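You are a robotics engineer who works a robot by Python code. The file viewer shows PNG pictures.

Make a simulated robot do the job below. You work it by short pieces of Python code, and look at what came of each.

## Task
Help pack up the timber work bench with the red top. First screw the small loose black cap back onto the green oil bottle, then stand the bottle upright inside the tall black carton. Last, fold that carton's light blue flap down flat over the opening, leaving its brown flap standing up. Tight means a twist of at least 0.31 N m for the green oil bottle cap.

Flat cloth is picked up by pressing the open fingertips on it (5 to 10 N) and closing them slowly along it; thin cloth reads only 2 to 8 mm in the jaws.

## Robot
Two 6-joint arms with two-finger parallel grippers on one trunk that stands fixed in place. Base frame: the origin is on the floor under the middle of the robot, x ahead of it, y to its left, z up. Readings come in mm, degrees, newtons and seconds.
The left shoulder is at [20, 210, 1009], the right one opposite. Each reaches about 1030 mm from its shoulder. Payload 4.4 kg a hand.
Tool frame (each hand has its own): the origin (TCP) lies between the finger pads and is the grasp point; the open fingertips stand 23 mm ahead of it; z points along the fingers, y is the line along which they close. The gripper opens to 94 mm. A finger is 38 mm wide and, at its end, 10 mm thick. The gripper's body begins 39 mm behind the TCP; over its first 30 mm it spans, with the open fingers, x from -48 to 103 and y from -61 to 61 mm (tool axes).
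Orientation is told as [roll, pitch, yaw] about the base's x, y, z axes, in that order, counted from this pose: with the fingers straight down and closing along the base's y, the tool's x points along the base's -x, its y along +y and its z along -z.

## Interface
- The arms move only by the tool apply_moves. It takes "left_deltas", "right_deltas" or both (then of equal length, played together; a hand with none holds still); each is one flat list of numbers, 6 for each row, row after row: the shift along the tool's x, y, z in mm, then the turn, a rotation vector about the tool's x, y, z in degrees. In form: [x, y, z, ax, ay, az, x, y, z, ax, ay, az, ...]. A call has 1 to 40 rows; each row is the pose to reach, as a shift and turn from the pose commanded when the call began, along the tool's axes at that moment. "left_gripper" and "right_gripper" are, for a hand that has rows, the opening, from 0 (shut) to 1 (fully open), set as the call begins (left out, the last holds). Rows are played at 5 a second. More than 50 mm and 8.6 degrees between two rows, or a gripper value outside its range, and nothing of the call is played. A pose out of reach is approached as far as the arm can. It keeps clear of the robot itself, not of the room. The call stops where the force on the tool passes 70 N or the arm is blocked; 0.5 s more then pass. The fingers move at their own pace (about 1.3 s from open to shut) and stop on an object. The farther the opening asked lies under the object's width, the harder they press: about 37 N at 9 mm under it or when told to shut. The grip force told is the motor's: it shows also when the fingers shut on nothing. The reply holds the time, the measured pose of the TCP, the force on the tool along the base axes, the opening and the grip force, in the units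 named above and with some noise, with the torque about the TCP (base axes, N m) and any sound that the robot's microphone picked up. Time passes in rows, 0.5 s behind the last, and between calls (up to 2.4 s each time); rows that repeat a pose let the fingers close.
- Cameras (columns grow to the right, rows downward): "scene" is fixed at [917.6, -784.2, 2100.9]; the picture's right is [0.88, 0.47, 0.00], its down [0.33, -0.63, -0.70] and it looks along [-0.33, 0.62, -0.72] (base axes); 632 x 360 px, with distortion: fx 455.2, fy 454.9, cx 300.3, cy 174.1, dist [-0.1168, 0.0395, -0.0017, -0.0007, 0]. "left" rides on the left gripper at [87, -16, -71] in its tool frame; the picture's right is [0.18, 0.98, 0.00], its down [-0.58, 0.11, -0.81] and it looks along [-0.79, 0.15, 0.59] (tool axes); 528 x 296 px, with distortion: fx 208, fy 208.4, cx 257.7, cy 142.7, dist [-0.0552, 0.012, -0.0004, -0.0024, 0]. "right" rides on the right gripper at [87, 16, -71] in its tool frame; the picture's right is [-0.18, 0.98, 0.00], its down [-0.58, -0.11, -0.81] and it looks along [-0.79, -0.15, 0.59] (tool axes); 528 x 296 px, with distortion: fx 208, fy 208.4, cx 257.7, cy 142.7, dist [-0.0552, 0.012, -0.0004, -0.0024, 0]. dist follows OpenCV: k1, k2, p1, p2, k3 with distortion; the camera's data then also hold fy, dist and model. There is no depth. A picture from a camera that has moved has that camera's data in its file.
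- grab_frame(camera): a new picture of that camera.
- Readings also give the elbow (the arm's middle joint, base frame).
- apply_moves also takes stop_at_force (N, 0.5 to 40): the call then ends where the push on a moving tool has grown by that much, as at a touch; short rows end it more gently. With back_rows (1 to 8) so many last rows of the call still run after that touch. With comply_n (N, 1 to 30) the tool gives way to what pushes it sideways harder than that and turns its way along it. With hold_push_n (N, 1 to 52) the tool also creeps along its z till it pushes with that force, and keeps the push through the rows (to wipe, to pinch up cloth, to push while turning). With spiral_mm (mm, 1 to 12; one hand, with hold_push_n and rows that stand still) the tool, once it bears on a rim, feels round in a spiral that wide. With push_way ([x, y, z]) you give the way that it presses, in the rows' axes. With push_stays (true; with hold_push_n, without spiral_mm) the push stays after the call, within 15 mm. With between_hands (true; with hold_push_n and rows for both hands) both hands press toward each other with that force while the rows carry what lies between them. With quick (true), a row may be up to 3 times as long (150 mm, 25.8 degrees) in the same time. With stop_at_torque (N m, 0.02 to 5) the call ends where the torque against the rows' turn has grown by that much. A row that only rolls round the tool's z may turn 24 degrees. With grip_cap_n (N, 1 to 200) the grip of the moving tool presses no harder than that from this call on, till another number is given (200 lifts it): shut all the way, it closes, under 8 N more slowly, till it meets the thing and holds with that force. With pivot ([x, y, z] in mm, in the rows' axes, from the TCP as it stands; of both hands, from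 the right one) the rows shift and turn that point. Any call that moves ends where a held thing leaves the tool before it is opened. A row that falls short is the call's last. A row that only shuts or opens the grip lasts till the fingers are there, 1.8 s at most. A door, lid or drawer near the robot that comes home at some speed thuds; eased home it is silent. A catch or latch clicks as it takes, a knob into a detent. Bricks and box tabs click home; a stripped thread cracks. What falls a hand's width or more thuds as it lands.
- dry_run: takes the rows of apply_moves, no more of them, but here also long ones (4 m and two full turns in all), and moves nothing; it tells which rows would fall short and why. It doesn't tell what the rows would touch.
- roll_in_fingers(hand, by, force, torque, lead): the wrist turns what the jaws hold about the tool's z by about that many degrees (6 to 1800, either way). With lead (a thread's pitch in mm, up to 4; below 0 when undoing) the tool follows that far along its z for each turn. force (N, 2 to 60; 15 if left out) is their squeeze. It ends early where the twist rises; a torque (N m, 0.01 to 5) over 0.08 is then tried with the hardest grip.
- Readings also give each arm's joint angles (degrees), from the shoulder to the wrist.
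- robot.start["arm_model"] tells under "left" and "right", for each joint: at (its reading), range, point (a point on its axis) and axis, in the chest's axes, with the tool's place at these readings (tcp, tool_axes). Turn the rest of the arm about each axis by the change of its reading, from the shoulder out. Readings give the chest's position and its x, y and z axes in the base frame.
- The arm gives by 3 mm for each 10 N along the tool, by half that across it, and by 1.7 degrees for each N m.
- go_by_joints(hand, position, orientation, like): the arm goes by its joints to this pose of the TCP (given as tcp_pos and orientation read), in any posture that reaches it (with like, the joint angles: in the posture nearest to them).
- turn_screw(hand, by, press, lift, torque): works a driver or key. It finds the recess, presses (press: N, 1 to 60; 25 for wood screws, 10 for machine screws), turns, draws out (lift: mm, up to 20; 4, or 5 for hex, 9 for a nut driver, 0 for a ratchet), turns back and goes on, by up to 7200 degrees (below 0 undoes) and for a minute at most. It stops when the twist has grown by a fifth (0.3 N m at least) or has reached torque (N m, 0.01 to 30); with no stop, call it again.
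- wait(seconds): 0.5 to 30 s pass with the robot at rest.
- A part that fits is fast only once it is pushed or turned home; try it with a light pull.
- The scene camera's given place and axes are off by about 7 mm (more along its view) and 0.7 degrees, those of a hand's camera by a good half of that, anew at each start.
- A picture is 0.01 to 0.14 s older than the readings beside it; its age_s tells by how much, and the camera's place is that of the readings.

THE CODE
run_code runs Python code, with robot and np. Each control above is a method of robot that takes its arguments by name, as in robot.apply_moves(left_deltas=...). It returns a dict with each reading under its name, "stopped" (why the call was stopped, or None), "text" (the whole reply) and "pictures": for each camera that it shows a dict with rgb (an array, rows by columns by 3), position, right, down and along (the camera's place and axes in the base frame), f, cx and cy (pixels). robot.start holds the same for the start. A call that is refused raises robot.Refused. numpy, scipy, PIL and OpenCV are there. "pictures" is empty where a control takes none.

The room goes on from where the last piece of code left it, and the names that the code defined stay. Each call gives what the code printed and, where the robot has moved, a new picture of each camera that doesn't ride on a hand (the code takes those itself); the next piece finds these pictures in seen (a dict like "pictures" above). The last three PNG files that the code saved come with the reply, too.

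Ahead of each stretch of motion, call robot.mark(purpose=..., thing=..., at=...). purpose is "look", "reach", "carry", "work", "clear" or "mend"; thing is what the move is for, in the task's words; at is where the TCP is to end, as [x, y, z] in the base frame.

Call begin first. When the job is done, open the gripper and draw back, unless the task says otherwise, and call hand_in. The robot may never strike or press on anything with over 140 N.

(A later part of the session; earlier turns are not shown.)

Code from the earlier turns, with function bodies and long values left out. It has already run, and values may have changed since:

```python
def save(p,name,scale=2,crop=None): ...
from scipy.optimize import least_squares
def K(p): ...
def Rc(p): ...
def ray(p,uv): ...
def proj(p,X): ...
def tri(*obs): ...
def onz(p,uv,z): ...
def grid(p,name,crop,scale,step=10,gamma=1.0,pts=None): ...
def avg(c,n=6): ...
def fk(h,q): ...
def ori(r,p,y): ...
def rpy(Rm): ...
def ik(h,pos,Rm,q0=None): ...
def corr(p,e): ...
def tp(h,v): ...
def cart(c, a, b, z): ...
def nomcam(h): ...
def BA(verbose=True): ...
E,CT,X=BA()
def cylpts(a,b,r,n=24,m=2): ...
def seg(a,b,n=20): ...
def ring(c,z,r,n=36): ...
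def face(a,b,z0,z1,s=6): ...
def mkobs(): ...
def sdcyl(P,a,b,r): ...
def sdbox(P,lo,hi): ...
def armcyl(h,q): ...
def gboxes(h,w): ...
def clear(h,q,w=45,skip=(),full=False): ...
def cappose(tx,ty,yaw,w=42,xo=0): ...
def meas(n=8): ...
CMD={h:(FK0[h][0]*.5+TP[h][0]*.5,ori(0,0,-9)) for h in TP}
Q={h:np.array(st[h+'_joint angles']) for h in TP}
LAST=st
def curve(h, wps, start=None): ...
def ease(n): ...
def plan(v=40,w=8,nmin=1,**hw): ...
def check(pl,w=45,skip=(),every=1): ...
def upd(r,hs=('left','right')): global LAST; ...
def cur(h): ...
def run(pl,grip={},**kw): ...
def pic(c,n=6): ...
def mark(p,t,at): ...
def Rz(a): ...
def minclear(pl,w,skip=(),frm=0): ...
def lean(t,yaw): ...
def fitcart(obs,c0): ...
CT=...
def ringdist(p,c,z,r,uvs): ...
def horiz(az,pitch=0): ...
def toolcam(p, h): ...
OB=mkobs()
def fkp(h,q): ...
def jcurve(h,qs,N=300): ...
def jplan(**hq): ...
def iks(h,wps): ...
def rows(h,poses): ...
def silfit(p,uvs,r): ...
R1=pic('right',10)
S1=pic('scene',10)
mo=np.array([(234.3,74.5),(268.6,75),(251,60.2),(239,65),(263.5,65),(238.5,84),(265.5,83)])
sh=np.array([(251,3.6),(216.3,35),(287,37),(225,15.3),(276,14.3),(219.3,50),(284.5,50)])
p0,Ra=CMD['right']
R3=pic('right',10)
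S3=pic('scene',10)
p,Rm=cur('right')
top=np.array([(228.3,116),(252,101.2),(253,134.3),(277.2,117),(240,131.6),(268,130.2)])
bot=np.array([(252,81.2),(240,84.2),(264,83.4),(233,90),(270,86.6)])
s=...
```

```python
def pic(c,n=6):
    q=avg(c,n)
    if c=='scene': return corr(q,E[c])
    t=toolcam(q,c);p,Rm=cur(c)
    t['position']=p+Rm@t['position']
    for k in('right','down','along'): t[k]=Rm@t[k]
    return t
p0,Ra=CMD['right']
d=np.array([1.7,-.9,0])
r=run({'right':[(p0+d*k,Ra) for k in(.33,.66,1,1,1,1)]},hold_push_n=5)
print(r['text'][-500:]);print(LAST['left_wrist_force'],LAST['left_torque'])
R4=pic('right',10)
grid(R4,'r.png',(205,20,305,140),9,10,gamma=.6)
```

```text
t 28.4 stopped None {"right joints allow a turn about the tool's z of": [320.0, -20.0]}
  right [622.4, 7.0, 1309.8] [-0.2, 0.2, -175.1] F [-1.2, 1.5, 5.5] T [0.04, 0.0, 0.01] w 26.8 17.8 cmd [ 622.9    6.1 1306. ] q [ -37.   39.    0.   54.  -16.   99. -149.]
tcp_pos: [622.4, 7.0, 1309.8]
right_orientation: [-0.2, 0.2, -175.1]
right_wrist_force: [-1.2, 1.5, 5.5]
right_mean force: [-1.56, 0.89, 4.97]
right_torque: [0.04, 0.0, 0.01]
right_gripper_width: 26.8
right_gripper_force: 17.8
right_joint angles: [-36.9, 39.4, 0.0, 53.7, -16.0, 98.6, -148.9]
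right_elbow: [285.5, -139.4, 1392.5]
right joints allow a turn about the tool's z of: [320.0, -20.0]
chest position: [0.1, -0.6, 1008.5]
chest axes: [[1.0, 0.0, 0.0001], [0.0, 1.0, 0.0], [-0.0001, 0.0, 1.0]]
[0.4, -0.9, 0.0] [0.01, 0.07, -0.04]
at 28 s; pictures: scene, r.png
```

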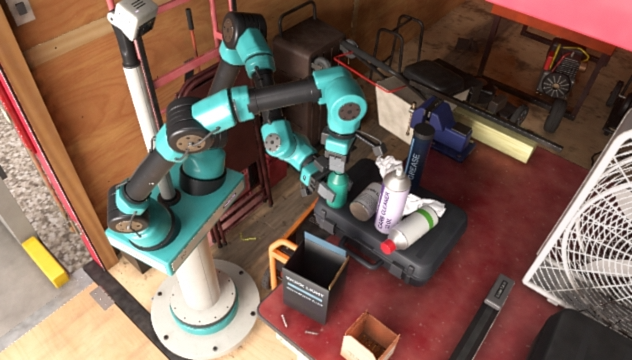

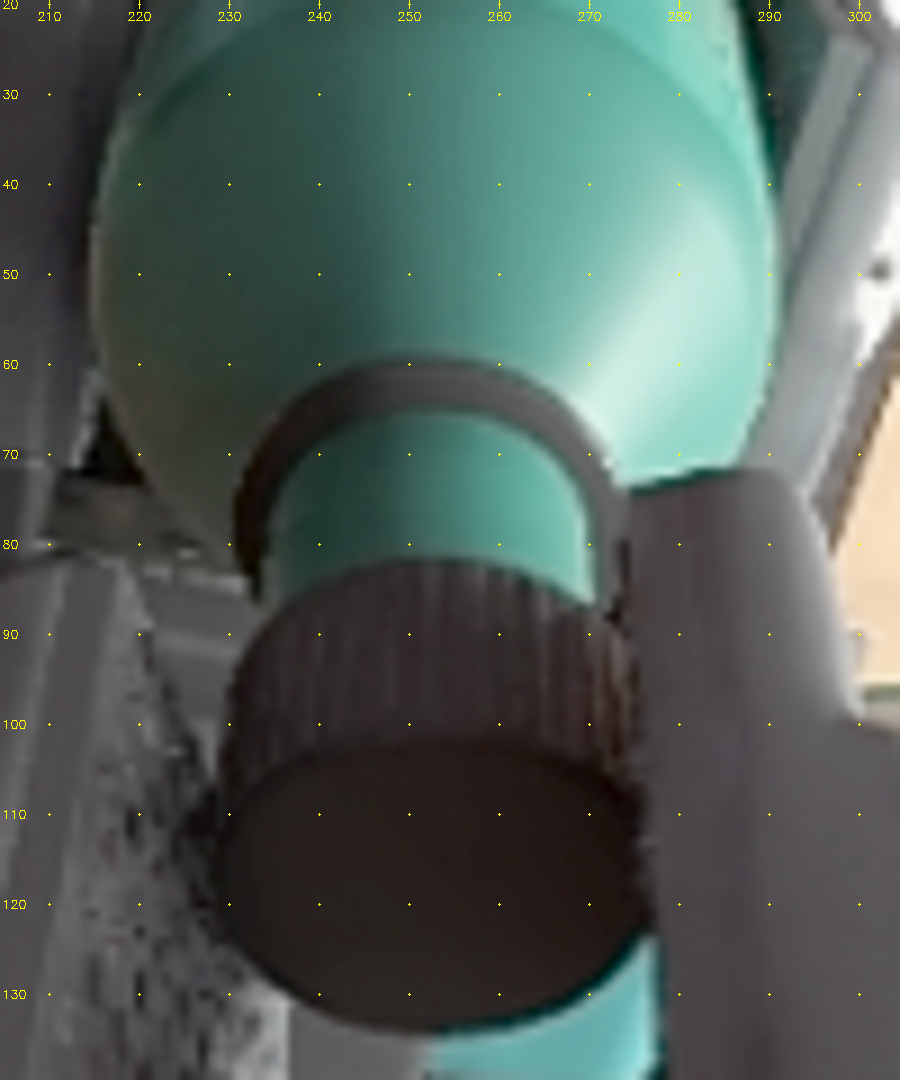

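```python
mark('work','small black cap',[623,6.5,1298])
r=run({'right':[CMD['right']]*2},hold_push_n=6,spiral_mm=3)
print(r['text'][-800:]);print(LAST['left_wrist_force'],LAST['left_torque'])
R5=pic('right',10)
grid(R5,'r.png',(205,20,305,140),9,10,gamma=.6)
```

```text
t 33.5 stopped stopped in row 2 (right hand): it sank and bears again, or is held from two sides; the commanded pose is now the measured one {"right joints allow a turn about the tool's z of": [320.0, -20.0], 'the right tool went since the first touch': [2.3, 0.7, -9.4], 'stopped in row 2 (right hand)': 'it sank and bears again, or is held from two sides; the commanded pose is now the measured one'}
  right [624.2, 8.1, 1300.8] [0.0, -0.2, -175.1] F [0.2, -0.4, -0.6] T [0.01, 0.0, 0.01] w 26.8 17.6 cmd [ 624.2    8.1 1300.8] q [ -37.   40.    0.   55.  -16.   98. -149.]
r_force: 21.8
left_joint angles: [-32.8, 22.1, 0.0, 113.0, 30.5, -33.3, -41.4]
left_elbow: [200.2, 242.2, 1442.2]
right_tcp_pos: [624.2, 8.1, 1300.8]
right_orientation: [0.0, -0.2, -175.1]
right_wrist_force: [0.2, -0.4, -0.6]
right_mean force: [-0.51, 0.04, 4.68]
right_torque: [0.01, 0.0, 0.01]
right_gripper_width: 26.8
right_gripper_force: 17.6
right_joint angles: [-36.6, 39.6, 0.0, 54.8, -16.0, 97.7, -148.8]
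right_elbow: [285.0, -140.9, 1388.2]
right joints allow a turn about the tool's z of: [320.0, -20.0]
the right tool went since the first touch: [2.3, 0.7, -9.4]
chest position: [0.2, -0.6, 1008.5]
chest axes: [[1.0, 0.0, 0.0], [0.0, 1.0, 0.0], [0.0, 0.0, 1.0]]
stopped in row 2 (right hand): it sank and bears again, or is held from two sides; the commanded pose is now the measured one
[1.0, -0.6, -0.6] [0.03, -0.06, 0.01]
at 34 s; pictures: scene, r.png
```

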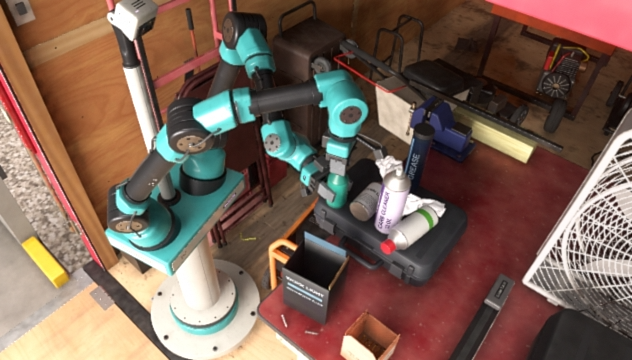

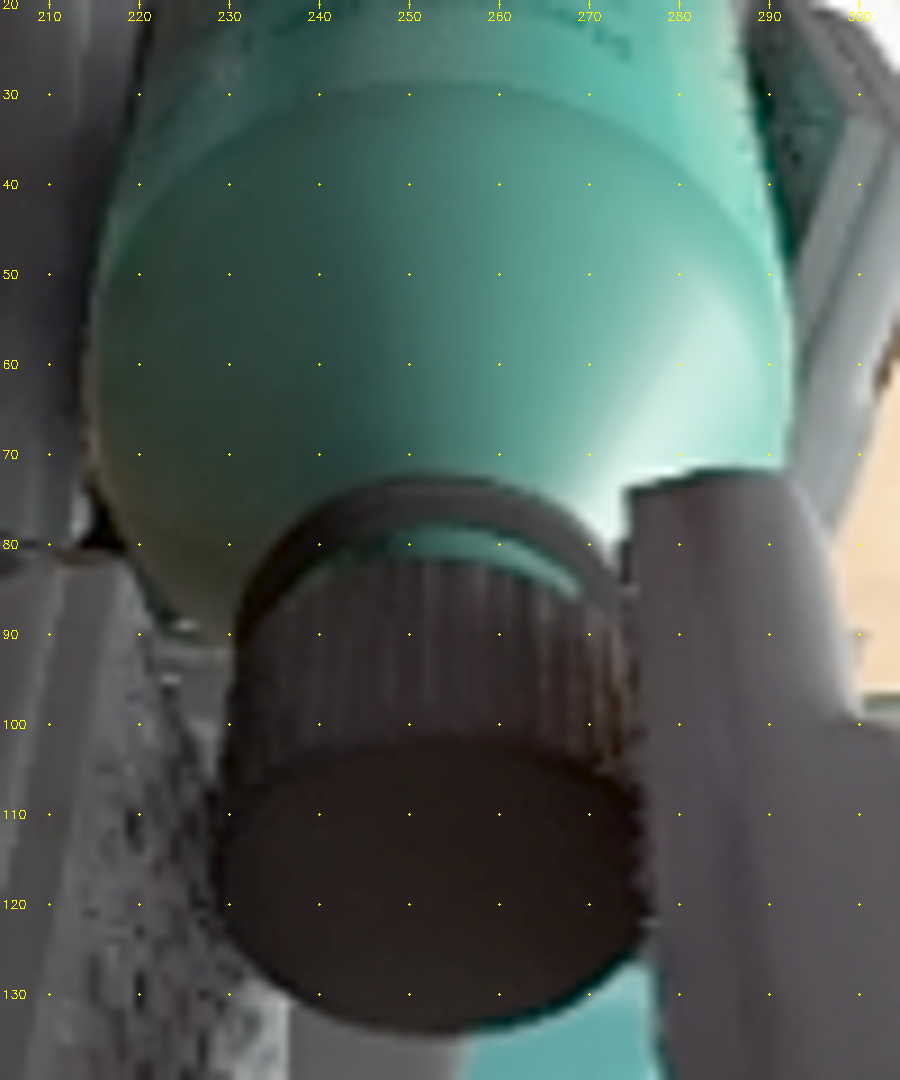

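```python
p0,Ra=CMD['right']
ang=np.cumsum([6,12]+[18]*11+[12]*7+[6])
print(ang[-1])
r=run({'right':[(p0,Ra@Rz(a)) for a in ang]},hold_push_n=4,stop_at_torque=.18)
print(r['text'][-600:]);print(LAST['left_wrist_force'],LAST['left_torque'])
R6=pic('right',6);L6=pic('left')
grid(R6,'r.png',(185,0,325,150),7,10,gamma=.6);grid(L6,'l.png',(100,0,440,200),3,20,gamma=.7)
```

```text
306
t 37.9 stopped stopped in row 18 (right hand): the torque grew by the amount asked; the commanded pose is now the measured one {"right joints allow a turn about the tool's z of": [60.0, -270.0], 'stopped in row 18 (right hand)': 'the torque grew by the amount asked; the commanded pose is now the measured one'}
  right [624.5, 8.4, 1296.9] [-0.1, 0.3, -68.8] F [0.7, 0.6, 0.9] T [-0.02, -0.01, -0.31] w 26.7 17.3 cmd [ 624.5    8.4 1296.9] q [-36.  39.   0.  56. -16.  97. 105.]
w: [200.2, 242.2, 1442.2]
right_tcp_pos: [624.5, 8.4, 1296.9]
right_orientation: [-0.1, 0.3, -68.8]
right_wrist_force: [0.7, 0.6, 0.9]
right_torque: [-0.02, -0.01, -0.31]
right_gripper_width: 26.7
right_gripper_force: 17.3
right_joint angles: [-36.5, 39.4, 0.0, 55.5, -15.8, 97.1, 105.0]
right_elbow: [282.5, -142.5, 1391.9]
right joints allow a turn about the tool's z of: [60.0, -270.0]
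chest position: [0.2, -0.6, 1008.5]
chest axes: [[1.0, 0.0, 0.0], [0.0, 1.0, 0.0], [0.0, 0.0, 1.0]]
stopped in row 18 (right hand): the torque grew by the amount asked; the commanded pose is now the measured one
[0.7, -0.1, -0.1] [0.01, -0.1, 0.38]
at 38 s; pictures: scene, r.png, l.png
```

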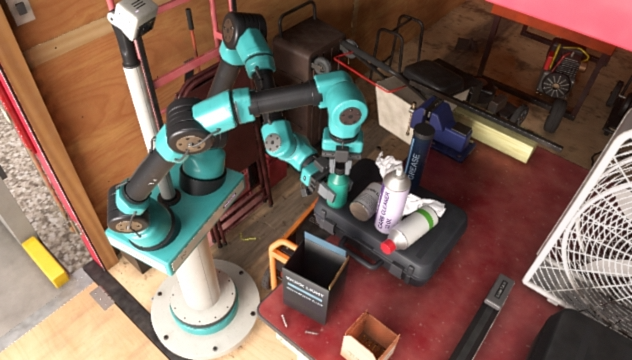

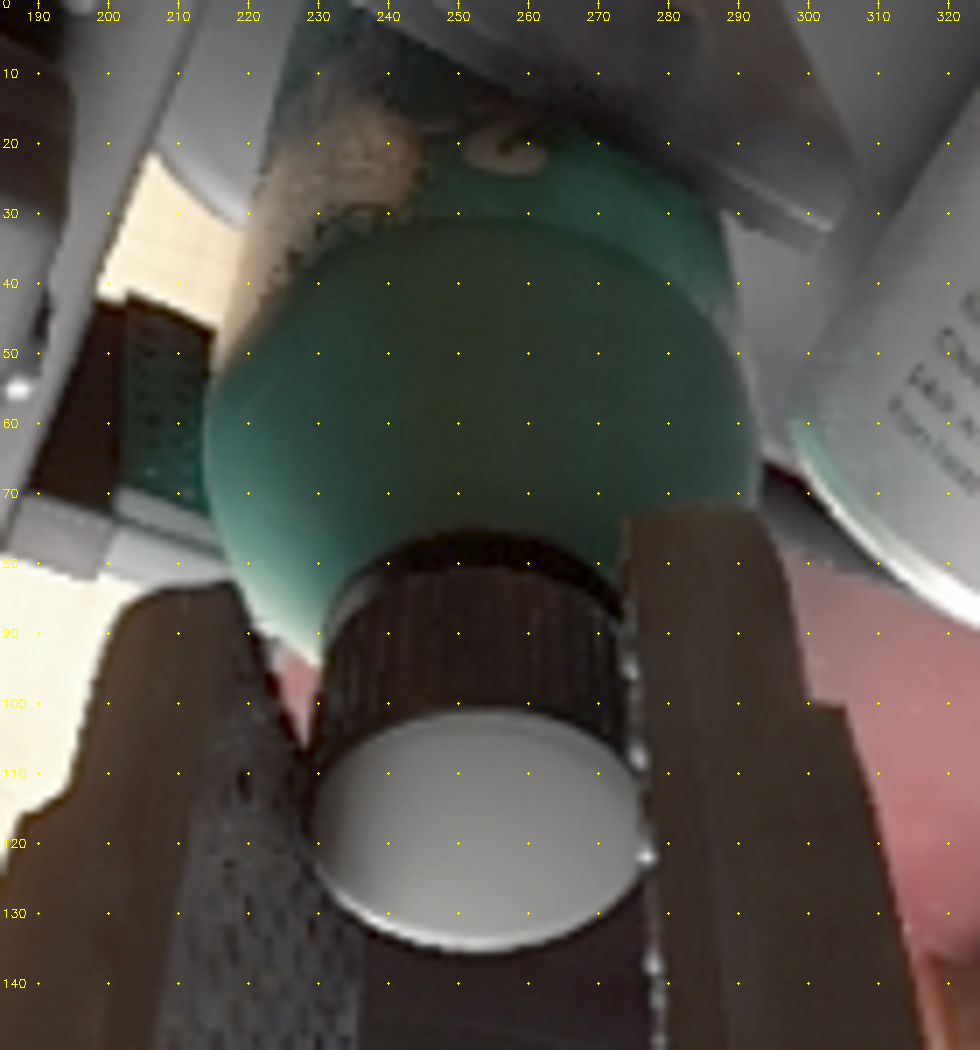

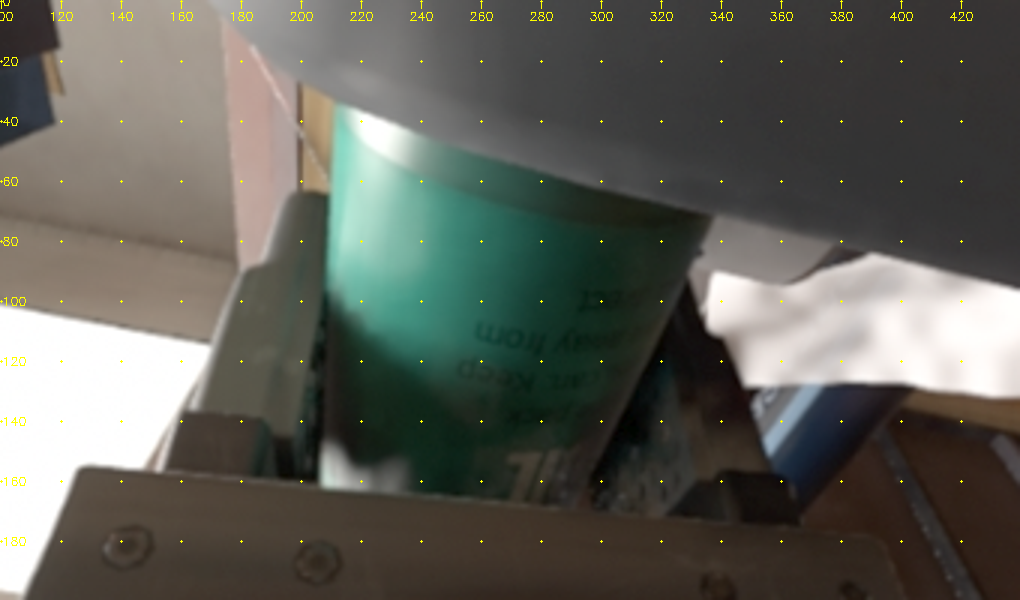

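```python
p0,Ra=CMD['right']
r=run({'right':[(p0,Ra@Rz(a)) for a in np.arange(1,9)*1.5]},{'right':0},grip_cap_n=32,stop_at_torque=.08)
print(r['text'][-500:]);print(LAST['left_wrist_force'],LAST['left_torque'])
```

```text
t 38.9 stopped stopped in row 3 (right hand): the torque grew by the amount asked; the commanded pose is now the measured one {"right joints allow a turn about the tool's z of": [60.0, -270.0], 'stopped in row 3 (right hand)': 'the torque grew by the amount asked; the commanded pose is now the measured one'}
  right [624.5, 8.2, 1296.9] [-0.3, 0.3, -70.2] F [-0.2, -0.2, 0.1] T [-0.01, 0.03, 0.03] w 26.6 28.9 cmd [ 624.5    8.2 1296.9] q [-36.  39.   0.  56. -16.  97. 106.]

right_wrist_force: [-0.2, -0.2, 0.1]
right_torque: [-0.01, 0.03, 0.03]
right_gripper_width: 26.6
right_gripper_force: 28.9
right_joint angles: [-36.5, 39.4, 0.0, 55.5, -15.8, 97.2, 106.4]
right_elbow: [282.5, -142.5, 1391.9]
right joints allow a turn about the tool's z of: [60.0, -270.0]
chest position: [0.2, -0.6, 1008.5]
chest axes: [[1.0, 0.0, 0.0], [0.0, 1.0, 0.0], [0.0, 0.0, 1.0]]
stopped in row 3 (right hand): the torque grew by the amount asked; the commanded pose is now the measured one
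[-0.9, 0.8, 0.0] [-0.02, -0.07, 0.01]
at 39 s; pictures: scene
```

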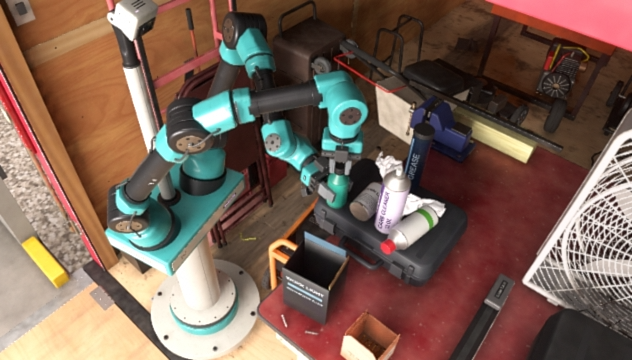

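```python
print([l for l in r['text'].split('\n') if not l.startswith(('left','right','chest'))])
p0,Ra=CMD['right']
r=run({'right':[(p0,Ra@Rz(a)) for a in (1.5,3)]})
print(LAST['left_wrist_force'],LAST['left_torque'],LAST['left_orientation'])
```

```text
['clock: 38.9', 'stopped in row 3 (right hand): the torque grew by the amount asked; the commanded pose is now the measured one']
t 39.5 stopped None {"right joints allow a turn about the tool's z of": [60.0, -280.0]}
  right [624.3, 6.0, 1297.8] [-0.1, 0.4, -72.4] F [1.2, 1.2, -1.8] T [0.02, -0.06, 0.35] w 26.6 28.7 cmd [ 624.5    8.2 1296.9] q [-36.  39.   0.  56. -16.  97. 109.]
[-1.8, 0.1, 1.0] [0.03, -0.1, -0.36] [2.1, -81.2, -23.1]
at 39 s; pictures: scene
```

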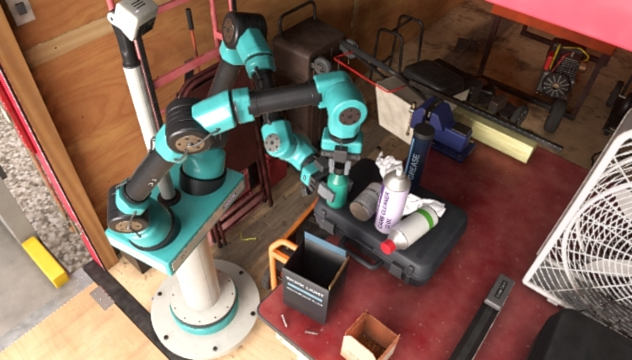

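```python
p0,Ra=CMD['right']
r=run({'right':[(p0,Ra@Rz(1.0))]})
print(LAST['left_wrist_force'],LAST['left_torque'],LAST['left_orientation'],LAST['left_tcp_pos'])
print([l for l in r['text'].split('\n') if not l.startswith(('left','right','chest'))])
S1=pic('scene',8);cp=[cart(CT,a,b,z) for a in(-1,1) for b in(-1,1) for z in 'tb']+[cart(CT,a,1,'blue') for a in(-.97,.95)]+[cart(CT,1,a,'brown') for a in(-.97,.97)]
grid(S1,'s.png',(250,130,430,340),5,20,gamma=.6,pts=proj(S1,cp))
```

```text
t 39.9 stopped None {"right joints allow a turn about the tool's z of": [60.0, -280.0]}
  right [624.5, 6.1, 1297.8] [0.0, 0.3, -73.1] F [1.7, -0.3, -0.3] T [0.05, -0.02, 0.34] w 26.6 29.0 cmd [ 624.5    8.2 1296.9] q [-36.  39.   0.  56. -16.  97. 110.]
[-2.1, -0.8, -0.4] [0.01, -0.08, -0.34] [2.1, -81.2, -23.1] [619.7, 8.3, 1202.1]
['clock: 39.9']
at 40 s; pictures: scene, s.png
```

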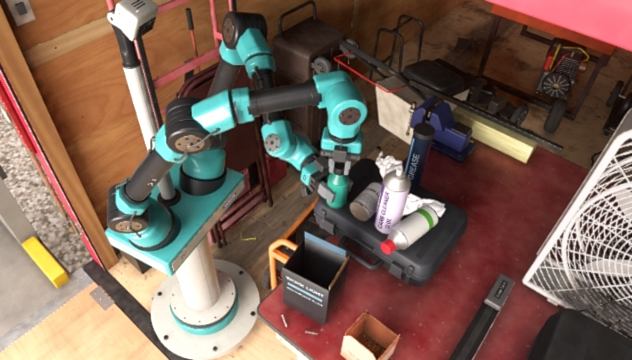

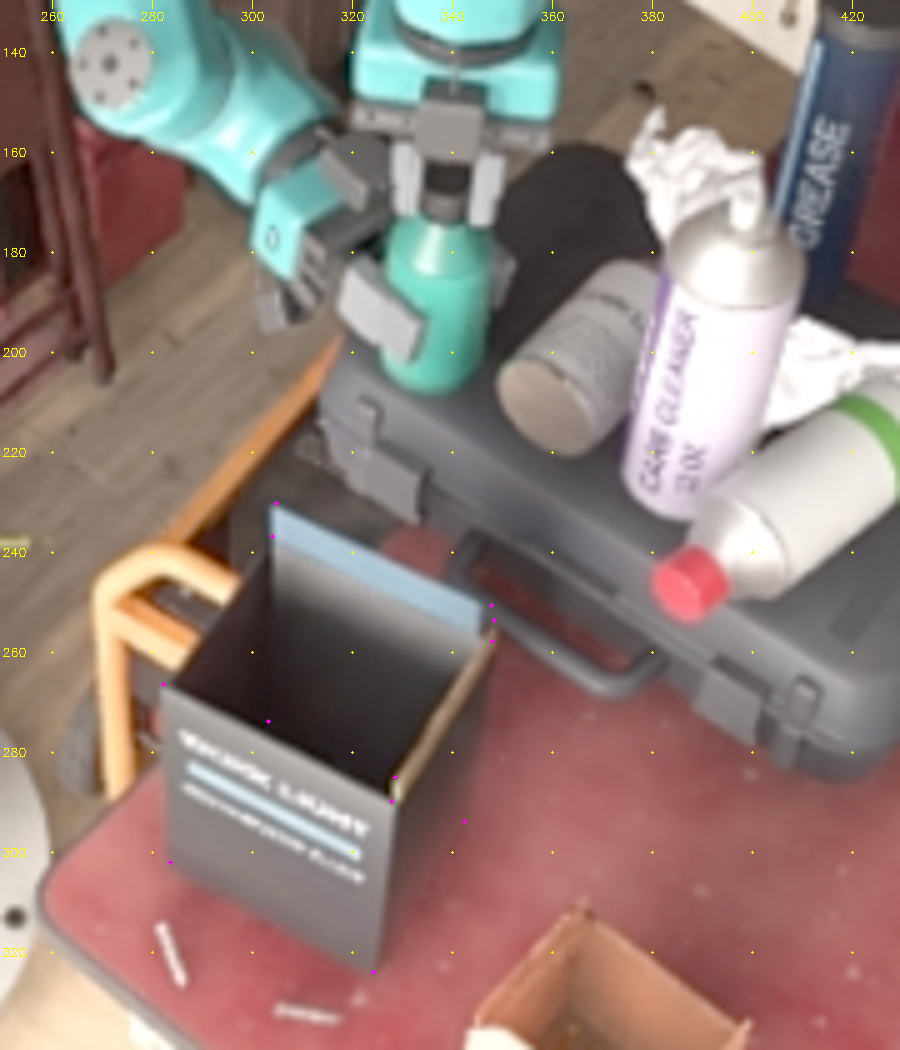

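```python
p0,Ra=CMD['right']
r=run({'right':[(p0,Ra@Rz(a)) for a in(2,4,6)]})
print(LAST['left_wrist_force'],LAST['left_torque'],LAST['left_orientation'],LAST['left_tcp_pos'])
print([l for l in r['text'].split('\n') if not l.startswith(('left','right','chest'))])
L7=pic('left');grid(L7,'l.png',(100,0,440,200),3,20,gamma=.7)
```

```text
t 40.9 stopped None {"right joints allow a turn about the tool's z of": [50.0, -280.0]}
  right [624.9, 7.1, 1298.8] [-0.2, 0.4, -79.3] F [0.7, 1.2, 0.5] T [0.0, 0.04, 0.5] w 26.6 28.2 cmd [ 624.5    8.2 1296.9] q [-36.  39.   0.  56. -16.  97. 116.]
[0.0, -0.6, 0.8] [0.09, -0.1, -0.5] [2.4, -81.1, -23.5] [620.0, 8.1, 1202.1]
['clock: 40.9']
at 41 s; pictures: scene, l.png
```

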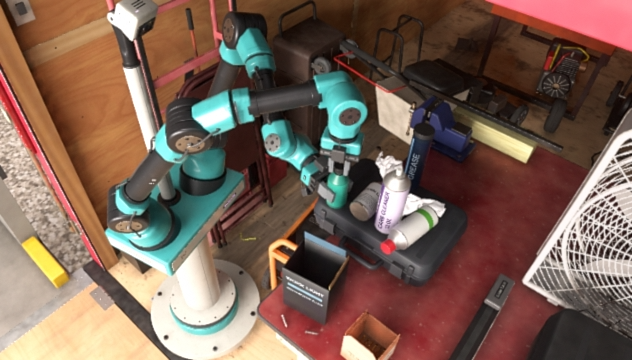

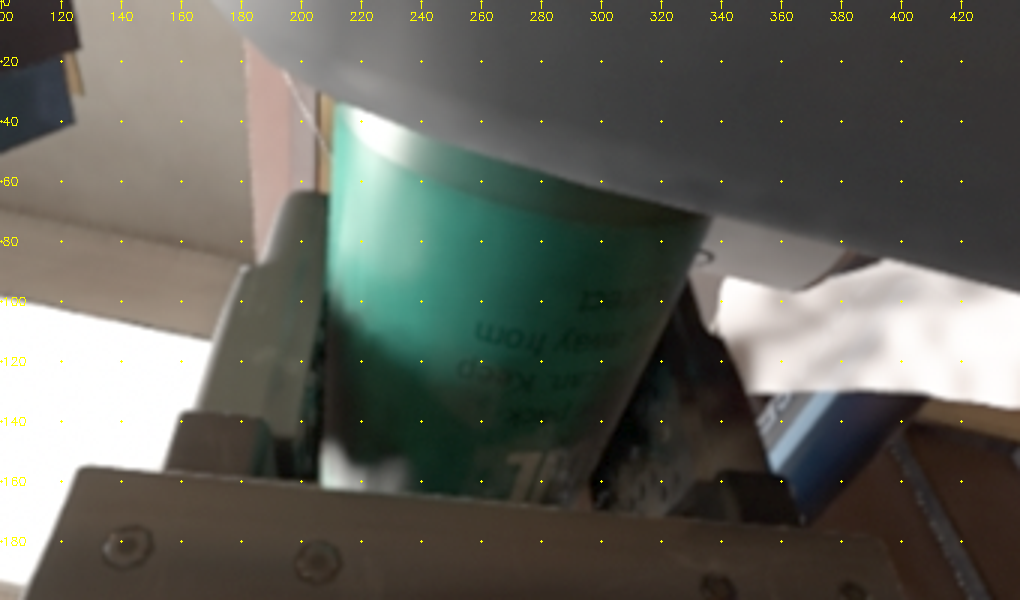

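```python
HB=147
def bybase(b,t,yaw):
    Rm=lean(t,yaw);return np.array(b,float)-Rm[:,2]*HB,Rm
TGT=cart(CT,-.14,-.06,'b');print(TGT)
yw=CT[2]-90
rq=iks('right',[bybase([624,7,1185],0,-80),bybase([632,-55,1250],8,-84),bybase([655,-175,1272],13,-90),bybase([TGT[0],TGT[1],1240],10,yw),bybase([TGT[0],TGT[1],1200],5,yw)])
pL,RLc=CMD['left'];dL=np.r_[RLc[:2,2],0]
lq=iks('left',[(pL-dL*120+[0,0,10],RLc)])
pl=jplan(left=lq,right=rq)
def botclear(p,Rm):
    return min((round(float(sdcyl(P,p+Rm[:,2]*55,p+Rm[:,2]*HB,27).min()),1),k) for k,P in OB.items() if k not in('bottle',))
print([botclear(*x) for x in pl['right']])
mc=minclear(pl,{'left':78,'right':27},('bottle',));print(mc[:3],[m for m in mc if m[1]=='right'][:2])
t=robot.dry_run(left_deltas=rows('left',pl['left']),right_deltas=rows('right',pl['right']))['text'];print(t)
if 'every row' in t and min(botclear(*x)[0] for x in pl['right'][1:])>12:
    mark('clear','green oil bottle',pl['left'][-1][0])
    run({'left':[CMD['left']]},{'left':78})
    mark('carry','green oil bottle',[TGT[0],TGT[1],1206])
    r=run(pl)
    R1=pic('right');S1=pic('scene')
    grid(R1,'r.png',(100,0,420,200),4,20,gamma=.5,pts=proj(R1,cp))
    grid(S1,'s.png',(220,110,450,340),4,20,gamma=.6)
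```

```text
[ 670.7 -243.1 1056. ]
right [-37.  41.   0.  47. -16. 104. 115.] 0.0
right [-37.  34.   0.  49. -21. 102. 116.] 0.0
right [-29.  28.   0.  52. -24.  98. 112.] 0.0
right [-21.  29.   0.  50. -22.  98. 109.] 0.0
right [-19.  31.   0.  51. -21.  99. 108.] 0.0
left [-37.   9.   0. 129.  36. -37. -44.] 0.0
{'left': np.float64(3.3), 'right': np.float64(10.3)}
[(10.3, 'case'), (22.7, 'chain'), (27.4, 'chain'), (46.6, 'chain'), (70.6, 'chain'), (73.0, 'blue'), (47.5, 'blue'), (27.9, 'blue'), (15.1, 'blue'), (8.9, 'blue'), (23.4, 'carton'), (16.2, 'carton'), (18.4, 'carton')]
[((24.9, 'f1', 'chain'), 'left', 0, np.float64(0.0)), ((26.7, 'f1', 'chain'), 'left', 0, np.float64(0.0)), ((30.4, 'f1', 'chain'), 'left', 1, np.float64(0.0))] [((61.9, 'body', 'carb'), 'right', 0, np.float64(0.0)), ((63.2, 'body', 'carb'), 'right', 0, np.float64(0.0))]
every row is in reach
at 41 s; pictures: scene
```

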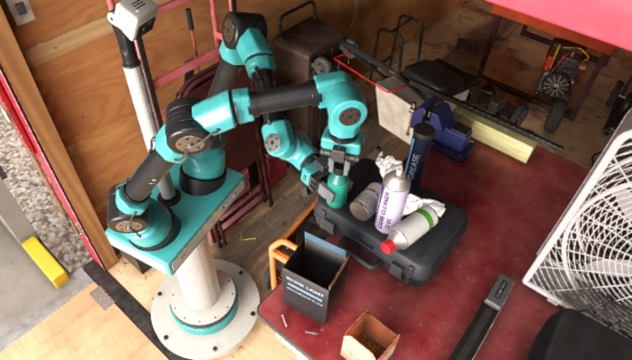

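```python
rq=iks('right',[bybase([624,7,1195],1,-80),bybase([632,-60,1258],9,-84),bybase([655,-180,1284],15,-90),bybase([TGT[0]-2,TGT[1]+4,1264],13,yw),bybase([TGT[0]+1,TGT[1]-1,1195],4,yw)])
pr=jplan(right=rq)['right'];pll=jplan(left=lq)['left']
pr=[CMD['right']]+pr;pll=pll+[pll[-1]]*(len(pr)-len(pll));pl={'left':pll,'right':pr}
print([botclear(*x) for x in pl['right']])
def bl(a,b):
    P=cylpts(b[0]+b[1][:,2]*55,b[0]+b[1][:,2]*HB,27,24,12);Pt=(P-a[0])@a[1]
    return round(min(sdbox(Pt,*bx).min() for bx in gboxes('left',78).values()),1)
bls=[float(bl(a,b)) for a,b in zip(pll,pr)];print(bls)
t=robot.dry_run(left_deltas=rows('left',pl['left']),right_deltas=rows('right',pl['right']))['text'];print(t)
if 'every row' in t and min(botclear(*x)[0] for x in pl['right'][2:])>12 and min(bls)>7:
    mark('clear','green oil bottle',pl['left'][-1][0])
    run({'left':[CMD['left']]},{'left':78})
    mark('carry','green oil bottle',[TGT[0],TGT[1],1206])
    r=run(pl)
    R1=pic('right');S1=pic('scene')
    grid(R1,'r.png',(100,0,420,200),4,20,gamma=.5,pts=proj(R1,cp))
    grid(S1,'s.png',(220,110,450,340),4,20,gamma=.6)
```

```text
right [-38.  41.   0.  46. -17. 104. 115.] 0.0
right [-37.  34.   0.  49. -22. 102. 115.] 0.0
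right [-29.  26.   0.  52. -25.  96. 112.] 0.0
right [-23.  27.   0.  50. -23.  97. 109.] 0.0
right [-19.  32.   0.  50. -21. 100. 108.] 0.0
{'right': np.float64(11.2)}
{'left': np.float64(3.3)}
[(-1.2, 'case'), (11.3, 'case'), (24.8, 'chain'), (31.6, 'chain'), (52.4, 'chain'), (78.2, 'chain'), (70.3, 'blue'), (48.5, 'blue'), (35.1, 'blue'), (26.1, 'blue'), (27.2, 'blue'), (18.7, 'carton'), (14.7, 'carton'), (17.5, 'carton')]
[10.0, 11.1, 26.0, 50.3, 84.5, 112.0, 137.3, 166.3, 196.4, 224.9, 252.6, 260.7, 258.2, 256.0]
every row is in reach
t 41.6 stopped None {"left joints allow a turn about the tool's z of": [130.0, -210.0]}
  left [620.1, 7.5, 1203.7] [2.3, -81.2, -22.6] F [-0.1, 0.4, -0.2] T [-0.01, -0.01, 0.0] w 78.0 0.0 cmd [ 618.2    9.  1202.6] q [-33.  22.   0. 113.  30. -33. -42.]
t 44.9 stopped None {"left joints allow a turn about the tool's z of": [130.0, -210.0], "right joints allow a turn about the tool's z of": [60.0, -280.0]}
  left [509.6, 50.6, 1212.9] [2.2, -81.1, -22.5] F [-0.2, -0.5, 0.0] T [-0.02, 0.0, 0.0] w 78.0 0.0 cmd [ 506.9   49.5 1212.6] q [-37.   9.   0. 129.  35. -36. -44.]
  right [662.2, -242.8, 1342.7] [4.0, 0.2, -93.1] F [0.4, 0.5, -1.0] T [0.0, 0.01, 0.04] w 26.6 29.3 cmd [ 661.5 -244.1 1341.6] q [-19.  32.   0.  49. -21. 100. 108.]
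at 45 s; pictures: scene, r.png, s.png
```

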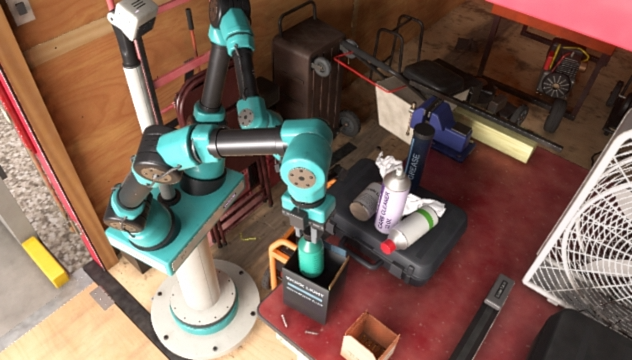

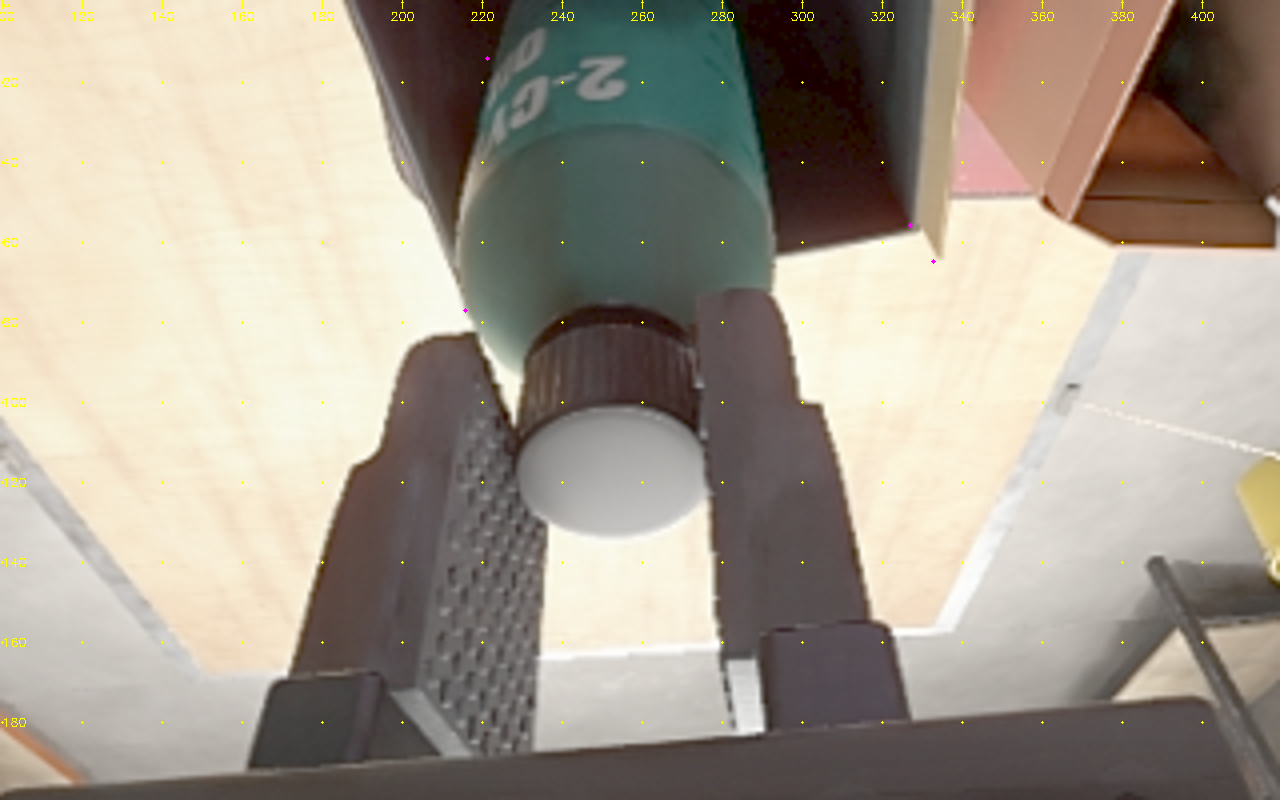

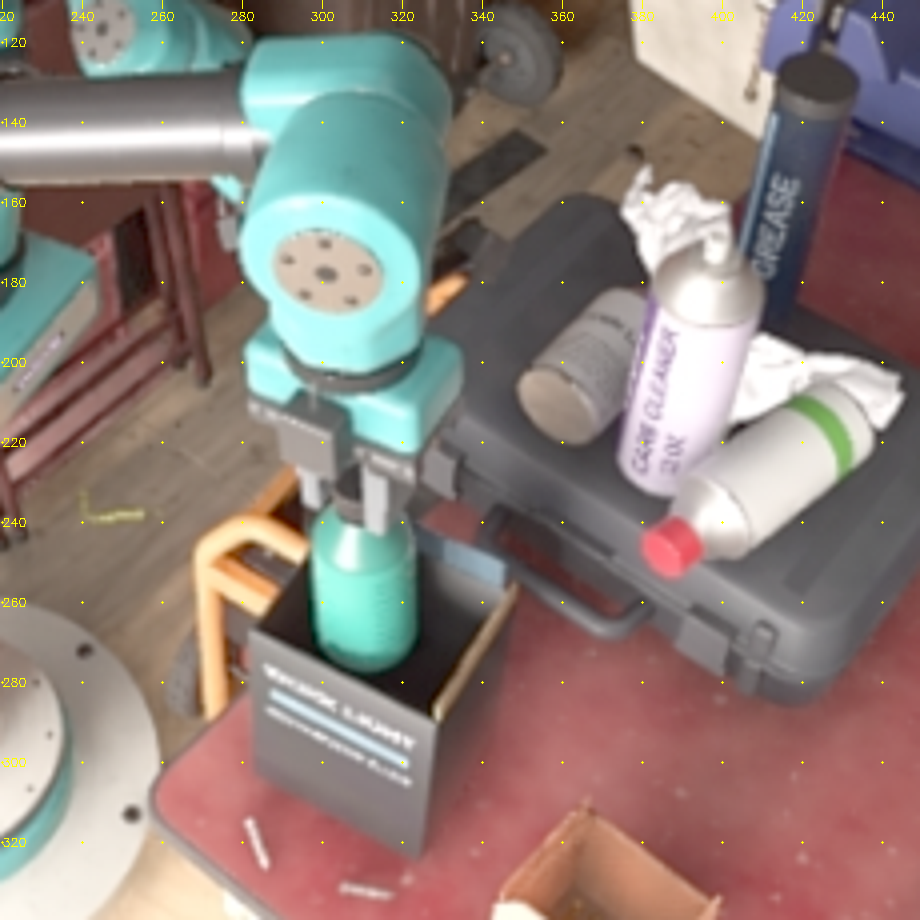

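```python
Rp=ori(0,0,yw);xy=[669.5,-239.5]
pl=plan(v=32,right=[([*xy,1280],Rp),([*xy,1218],Rp)])
print(minclear(pl,27,('bottle',))[:2],clear('right',ik('right',[*xy,1204],Rp,Q['right'])[0],42,('bottle',))[:3])
run(pl)
r=run(plan(v=3.5,right=[([*xy,1200],Rp)]),stop_at_force=3)
R1=pic('right');S1=pic('scene')
grid(R1,'r.png',(0,0,528,220),2.5,20,gamma=.5)
grid(S1,'s.png',(220,130,450,340),4,20,gamma=.6)
```

```text
[((20.3, 'body', 'brown'), 'right', 4, np.float64(0.0)), ((22.0, 'f2', 'carton'), 'right', 3, np.float64(0.0))] [(7.9, 'body', 'brown'), (14.5, 'f2', 'carton'), (27.5, 'bump', 'carton')]
t 46.4 stopped None {"right joints allow a turn about the tool's z of": [60.0, -280.0]}
  right [670.4, -240.3, 1218.7] [0.4, 0.1, -93.2] F [0.2, 0.2, -1.9] T [-0.05, 0.01, -0.02] w 26.6 28.5 cmd [ 669.5 -239.5 1218. ] q [-15.  31.   0.  69. -20.  85. 111.]
t 48.1 stopped stopped in row 6 (right hand): the force on the tool changed by as much as was asked; the commanded pose now lies on the row's line, as far along as the tool got {"right joints allow a turn about the tool's z of": [60.0, -280.0], 'stopped in row 6 (right hand)': "the force on the tool changed by as much as was asked; the commanded pose now lies on the row's line, as far along as the tool got"}
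  right [670.4, -239.6, 1206.5] [0.4, 0.1, -93.2] F [-0.4, 1.1, 0.1] T [0.02, 0.01, 0.02] w 26.6 29.1 cmd [ 670.4 -239.6 1206.5] q [-15.  31.   0.  71. -20.  83. 111.]
at 48 s; pictures: scene, r.png, s.png
```

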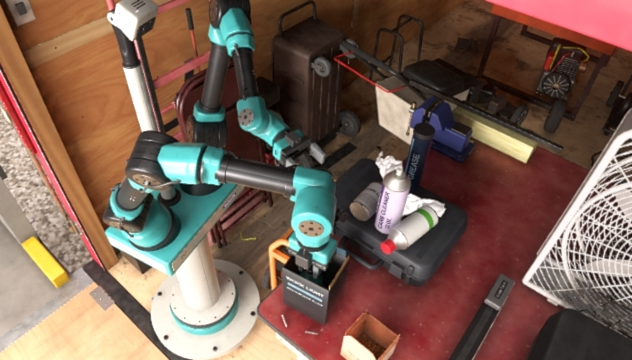

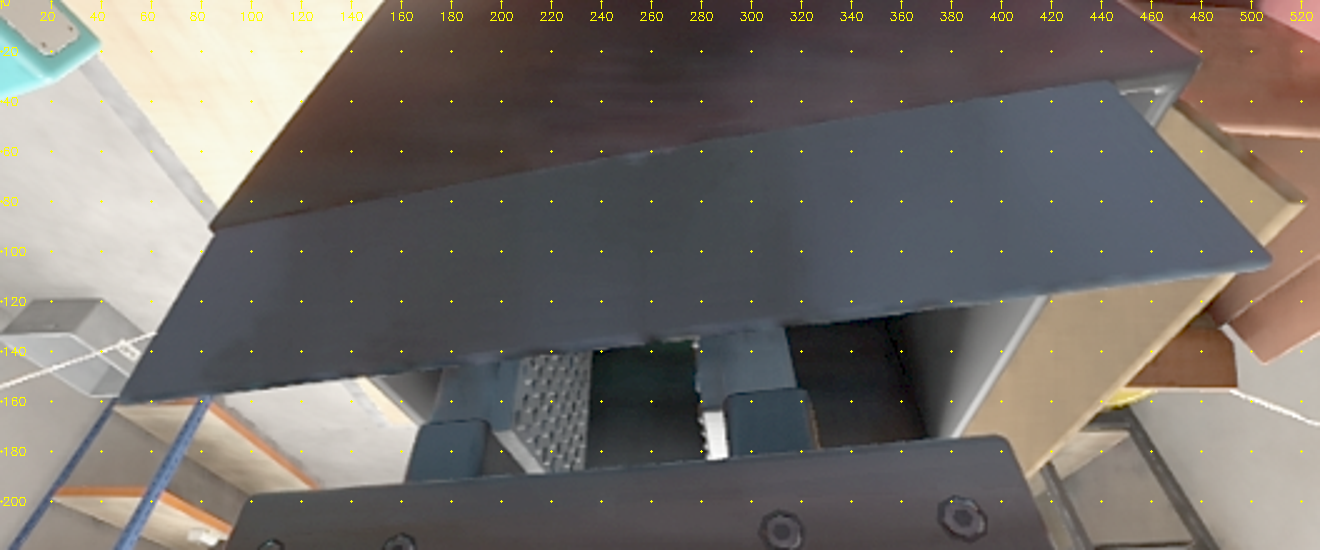

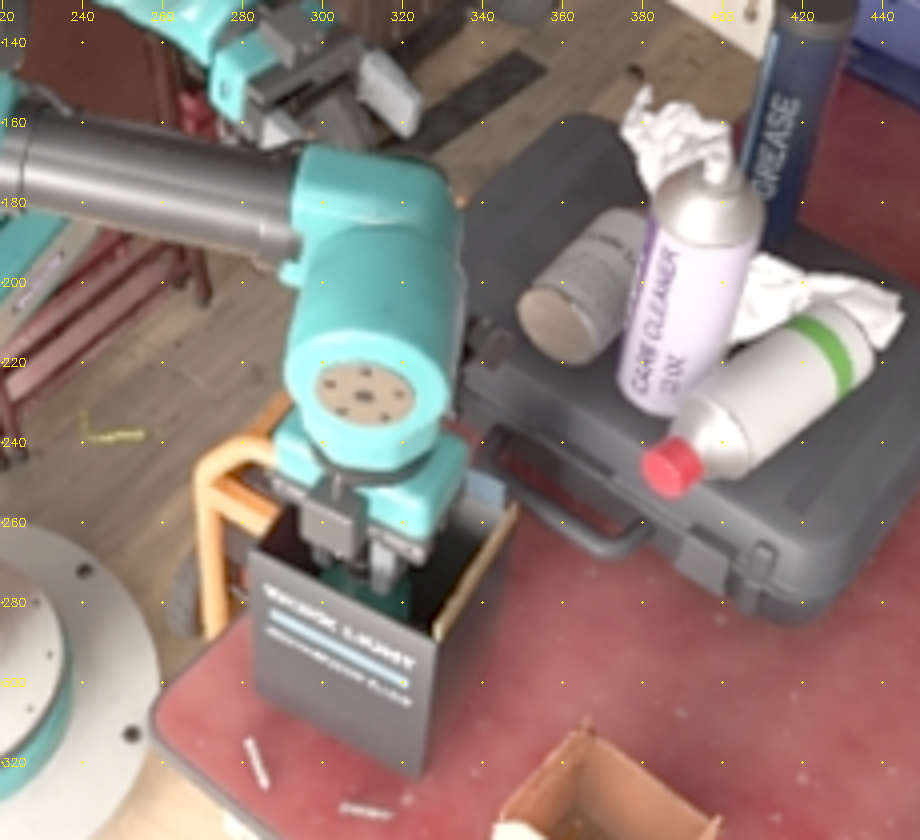

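```python
Sf=S1
a=tri((R1,(46.5,160)),(Sf,(304.6,230.3)));b=tri((R1,(508,105)),(Sf,(346,250.3)));print('tips',a,b)
print('hinge',tri((R1,(85.5,92)),(Sf,(304.2,237))),tri((R1,(444,32)),(Sf,(345.2,257.3))))
for z in(1218,1220,1222): print(z,onz(R1,(85.5,92),z),onz(R1,(444,32),z),onz(R1,(46.5,160),z+26),onz(R1,(508,105),z+26))
t_=np.radians(CT[2]);U=np.array([np.cos(t_),np.sin(t_),0]);V=np.array([-np.sin(t_),np.cos(t_),0]);Z=np.array([0,0,1.])
H=cart(CT,-.08,1,'t');print(H)
def tipat(v,z): return H+V*(v+19)+Z*(z+23),Rp
p0,_=CMD['right']
pl=plan(v=26,right=[(p0+[0,0,45],Rp),tipat(-45,46),tipat(0,46),tipat(9,21)])
mc=minclear(pl,42,('bottle',));print(len(pl['right']),mc[:4])
if mc[0][0][0]>6:
    mark('clear','green oil bottle',p0+[0,0,60])
    run({'right':[CMD['right']]},{'right':42})
    mark('reach','light blue flap',pl['right'][-1][0])
    run(pl)
    R2=pic('right');S2=pic('scene')
    grid(R2,'r.png',(0,0,528,220),2.8,20,gamma=.5)
    grid(S2,'s.png',(220,130,450,340),4,20,gamma=.6)
```

```text
tips (array([ 626. , -190.5, 1243.1]), array([2.1, 2.1])) (array([ 731.8, -196.1, 1242.8]), array([1.1, 1.1]))
hinge (array([ 625.1, -189.8, 1217.1]), array([1.4, 1.4])) (array([ 733. , -196. , 1216.4]), array([0.2, 0.2]))
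1218 [ 628.1 -189.6 1218. ] [ 731.5 -195.  1218. ] [ 632.1 -189.4 1244. ] [ 728.8 -194.8 1244. ]
1220 [ 630.5 -188.5 1220. ] [ 729.9 -193.7 1220. ] [ 636.7 -187.1 1246. ] [ 725.8 -192.1 1246. ]
1222 [ 632.9 -187.4 1222. ] [ 728.3 -192.4 1222. ] [ 641.3 -184.9 1248. ] [ 722.7 -189.5 1248. ]
[ 677.1 -192.2 1218.5]
9 [((8.3, 'f1', 'blue'), 'right', 8, np.float64(0.0)), ((8.6, 'f1', 'blue'), 'right', 7, np.float64(0.0)), ((9.0, 'f1', 'blue'), 'right', 8, np.float64(0.0)), ((12.2, 'f1', 'blue'), 'right', 7, np.float64(0.0))]
t 48.6 stopped None {"right joints allow a turn about the tool's z of": [60.0, -280.0]}
  right [670.4, -239.6, 1206.5] [0.4, 0.1, -93.2] F [-0.5, -1.4, 0.2] T [0.02, -0.02, 0.0] w 41.5 0.0 cmd [ 670.4 -239.6 1206.5] q [-15.  31.   0.  71. -20.  83. 111.]
t 50.9 stopped None {"right joints allow a turn about the tool's z of": [50.0, -280.0]}
  right [677.6, -162.8, 1264.3] [-0.3, 0.1, -93.2] F [0.9, 0.1, -0.6] T [0.03, -0.01, -0.04] w 41.5 0.1 cmd [ 678.7 -164.3 1262.5] q [-22.  36.   0.  58. -18.  94. 115.]
at 51 s; pictures: scene, r.png, s.png
```

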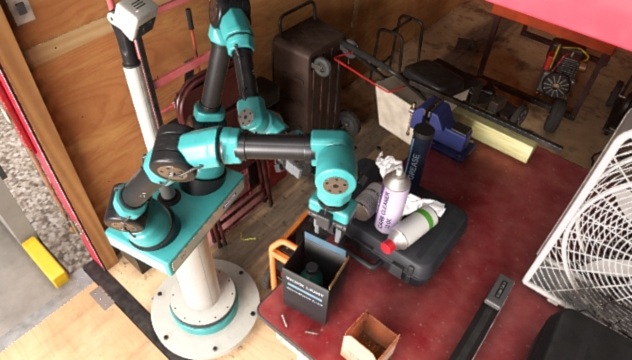

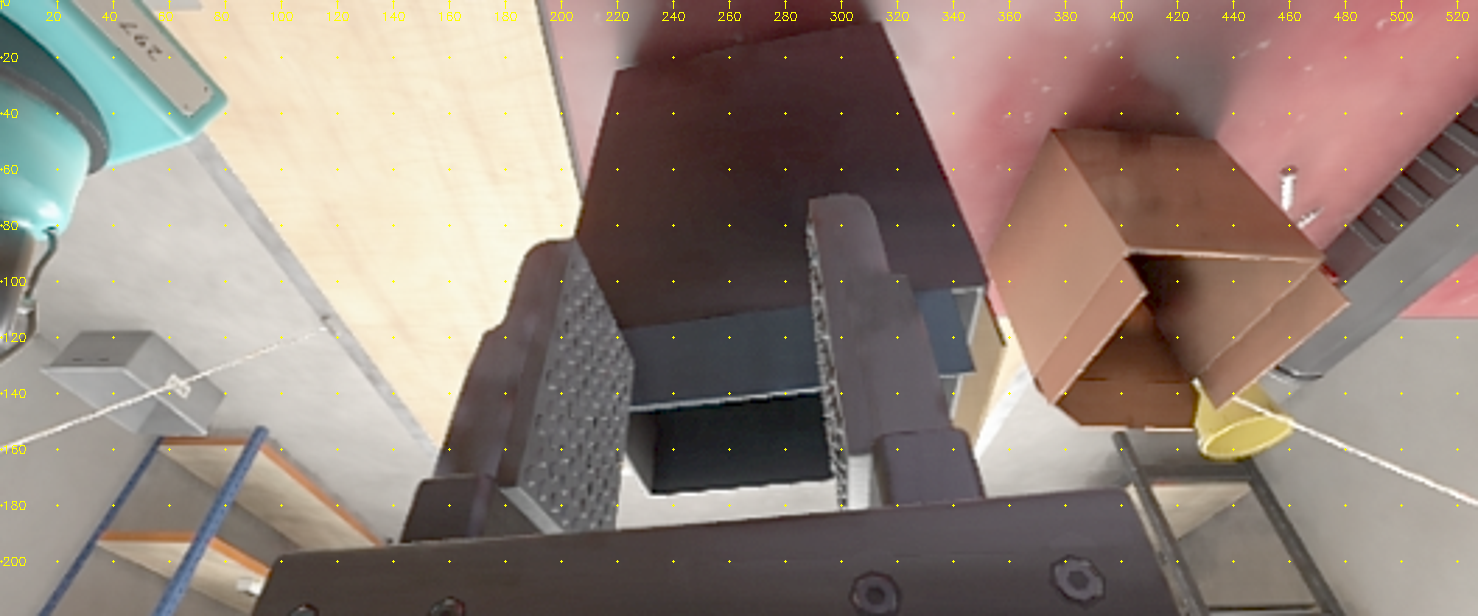

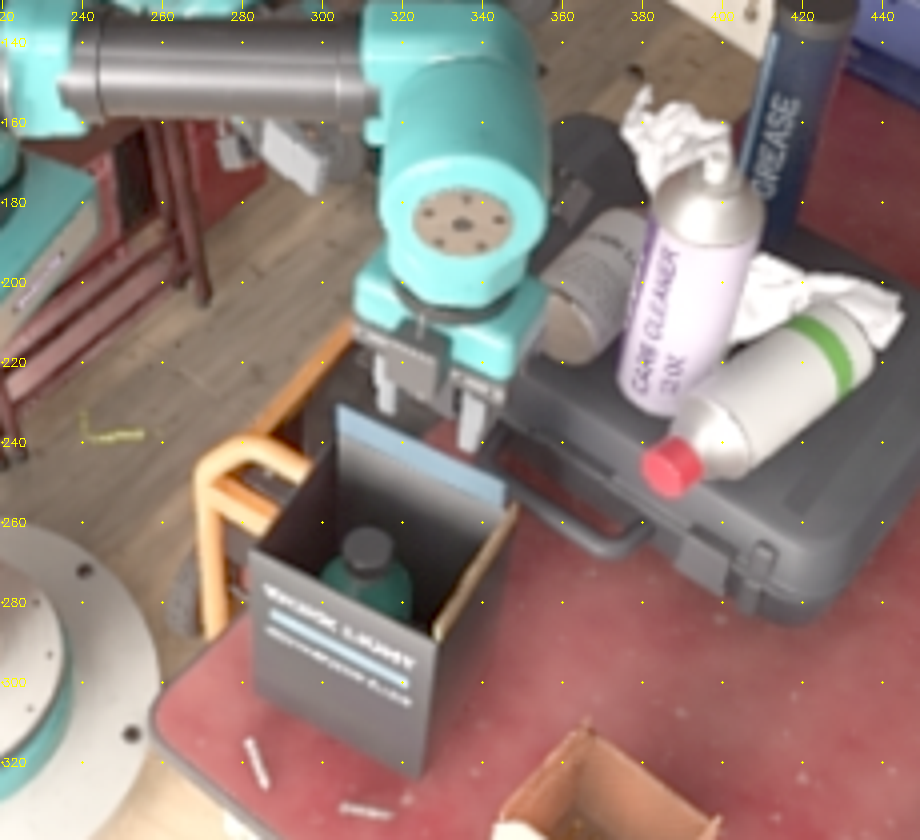

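```python
print(tri((R1,(508,105)),(R2,(347.3,132))),tri((R1,(444,32)),(R2,(338.5,103))),tri((R1,(480,23.5)),(R2,(350.5,101.5))))
H=H+[0,-.6,-1.5]
off=np.array([0,1.2,1.5]);H0=H.copy();H=H0-off
rad=19.5
def arc(a): return tipat(-rad*np.sin(np.radians(a)),rad*np.cos(np.radians(a))+1.5*np.sin(np.radians(a)))
mark('work','light blue flap',arc(90)[0])
r=run({'right':[tipat(4,rad)]+[arc(a) for a in(0,12,24,36)]})
R3=pic('right');S3=pic('scene')
grid(R3,'r.png',(150,0,400,200),5,20,gamma=.5)
grid(S3,'s.png',(220,130,450,340),4,20,gamma=.6,pts=proj(S3,cp[:8]))
```

```text
(array([ 730.8, -196.9, 1243.2]), array([0.6, 0.6])) (array([ 730.3, -194. , 1219.8]), array([0.2, 0.2])) (array([ 738.2, -193.8, 1220. ]), array([0.5, 0.5]))
t 52.3 stopped None {"right joints allow a turn about the tool's z of": [50.0, -280.0]}
  right [678.5, -186.5, 1257.6] [-0.3, 0.1, -93.2] F [-0.2, -0.4, -0.2] T [0.03, -0.01, 0.0] w 41.5 0.1 cmd [ 677.5 -186.5 1255.1] q [-20.  35.   0.  60. -19.  92. 114.]
at 52 s; pictures: scene, r.png, s.png
```

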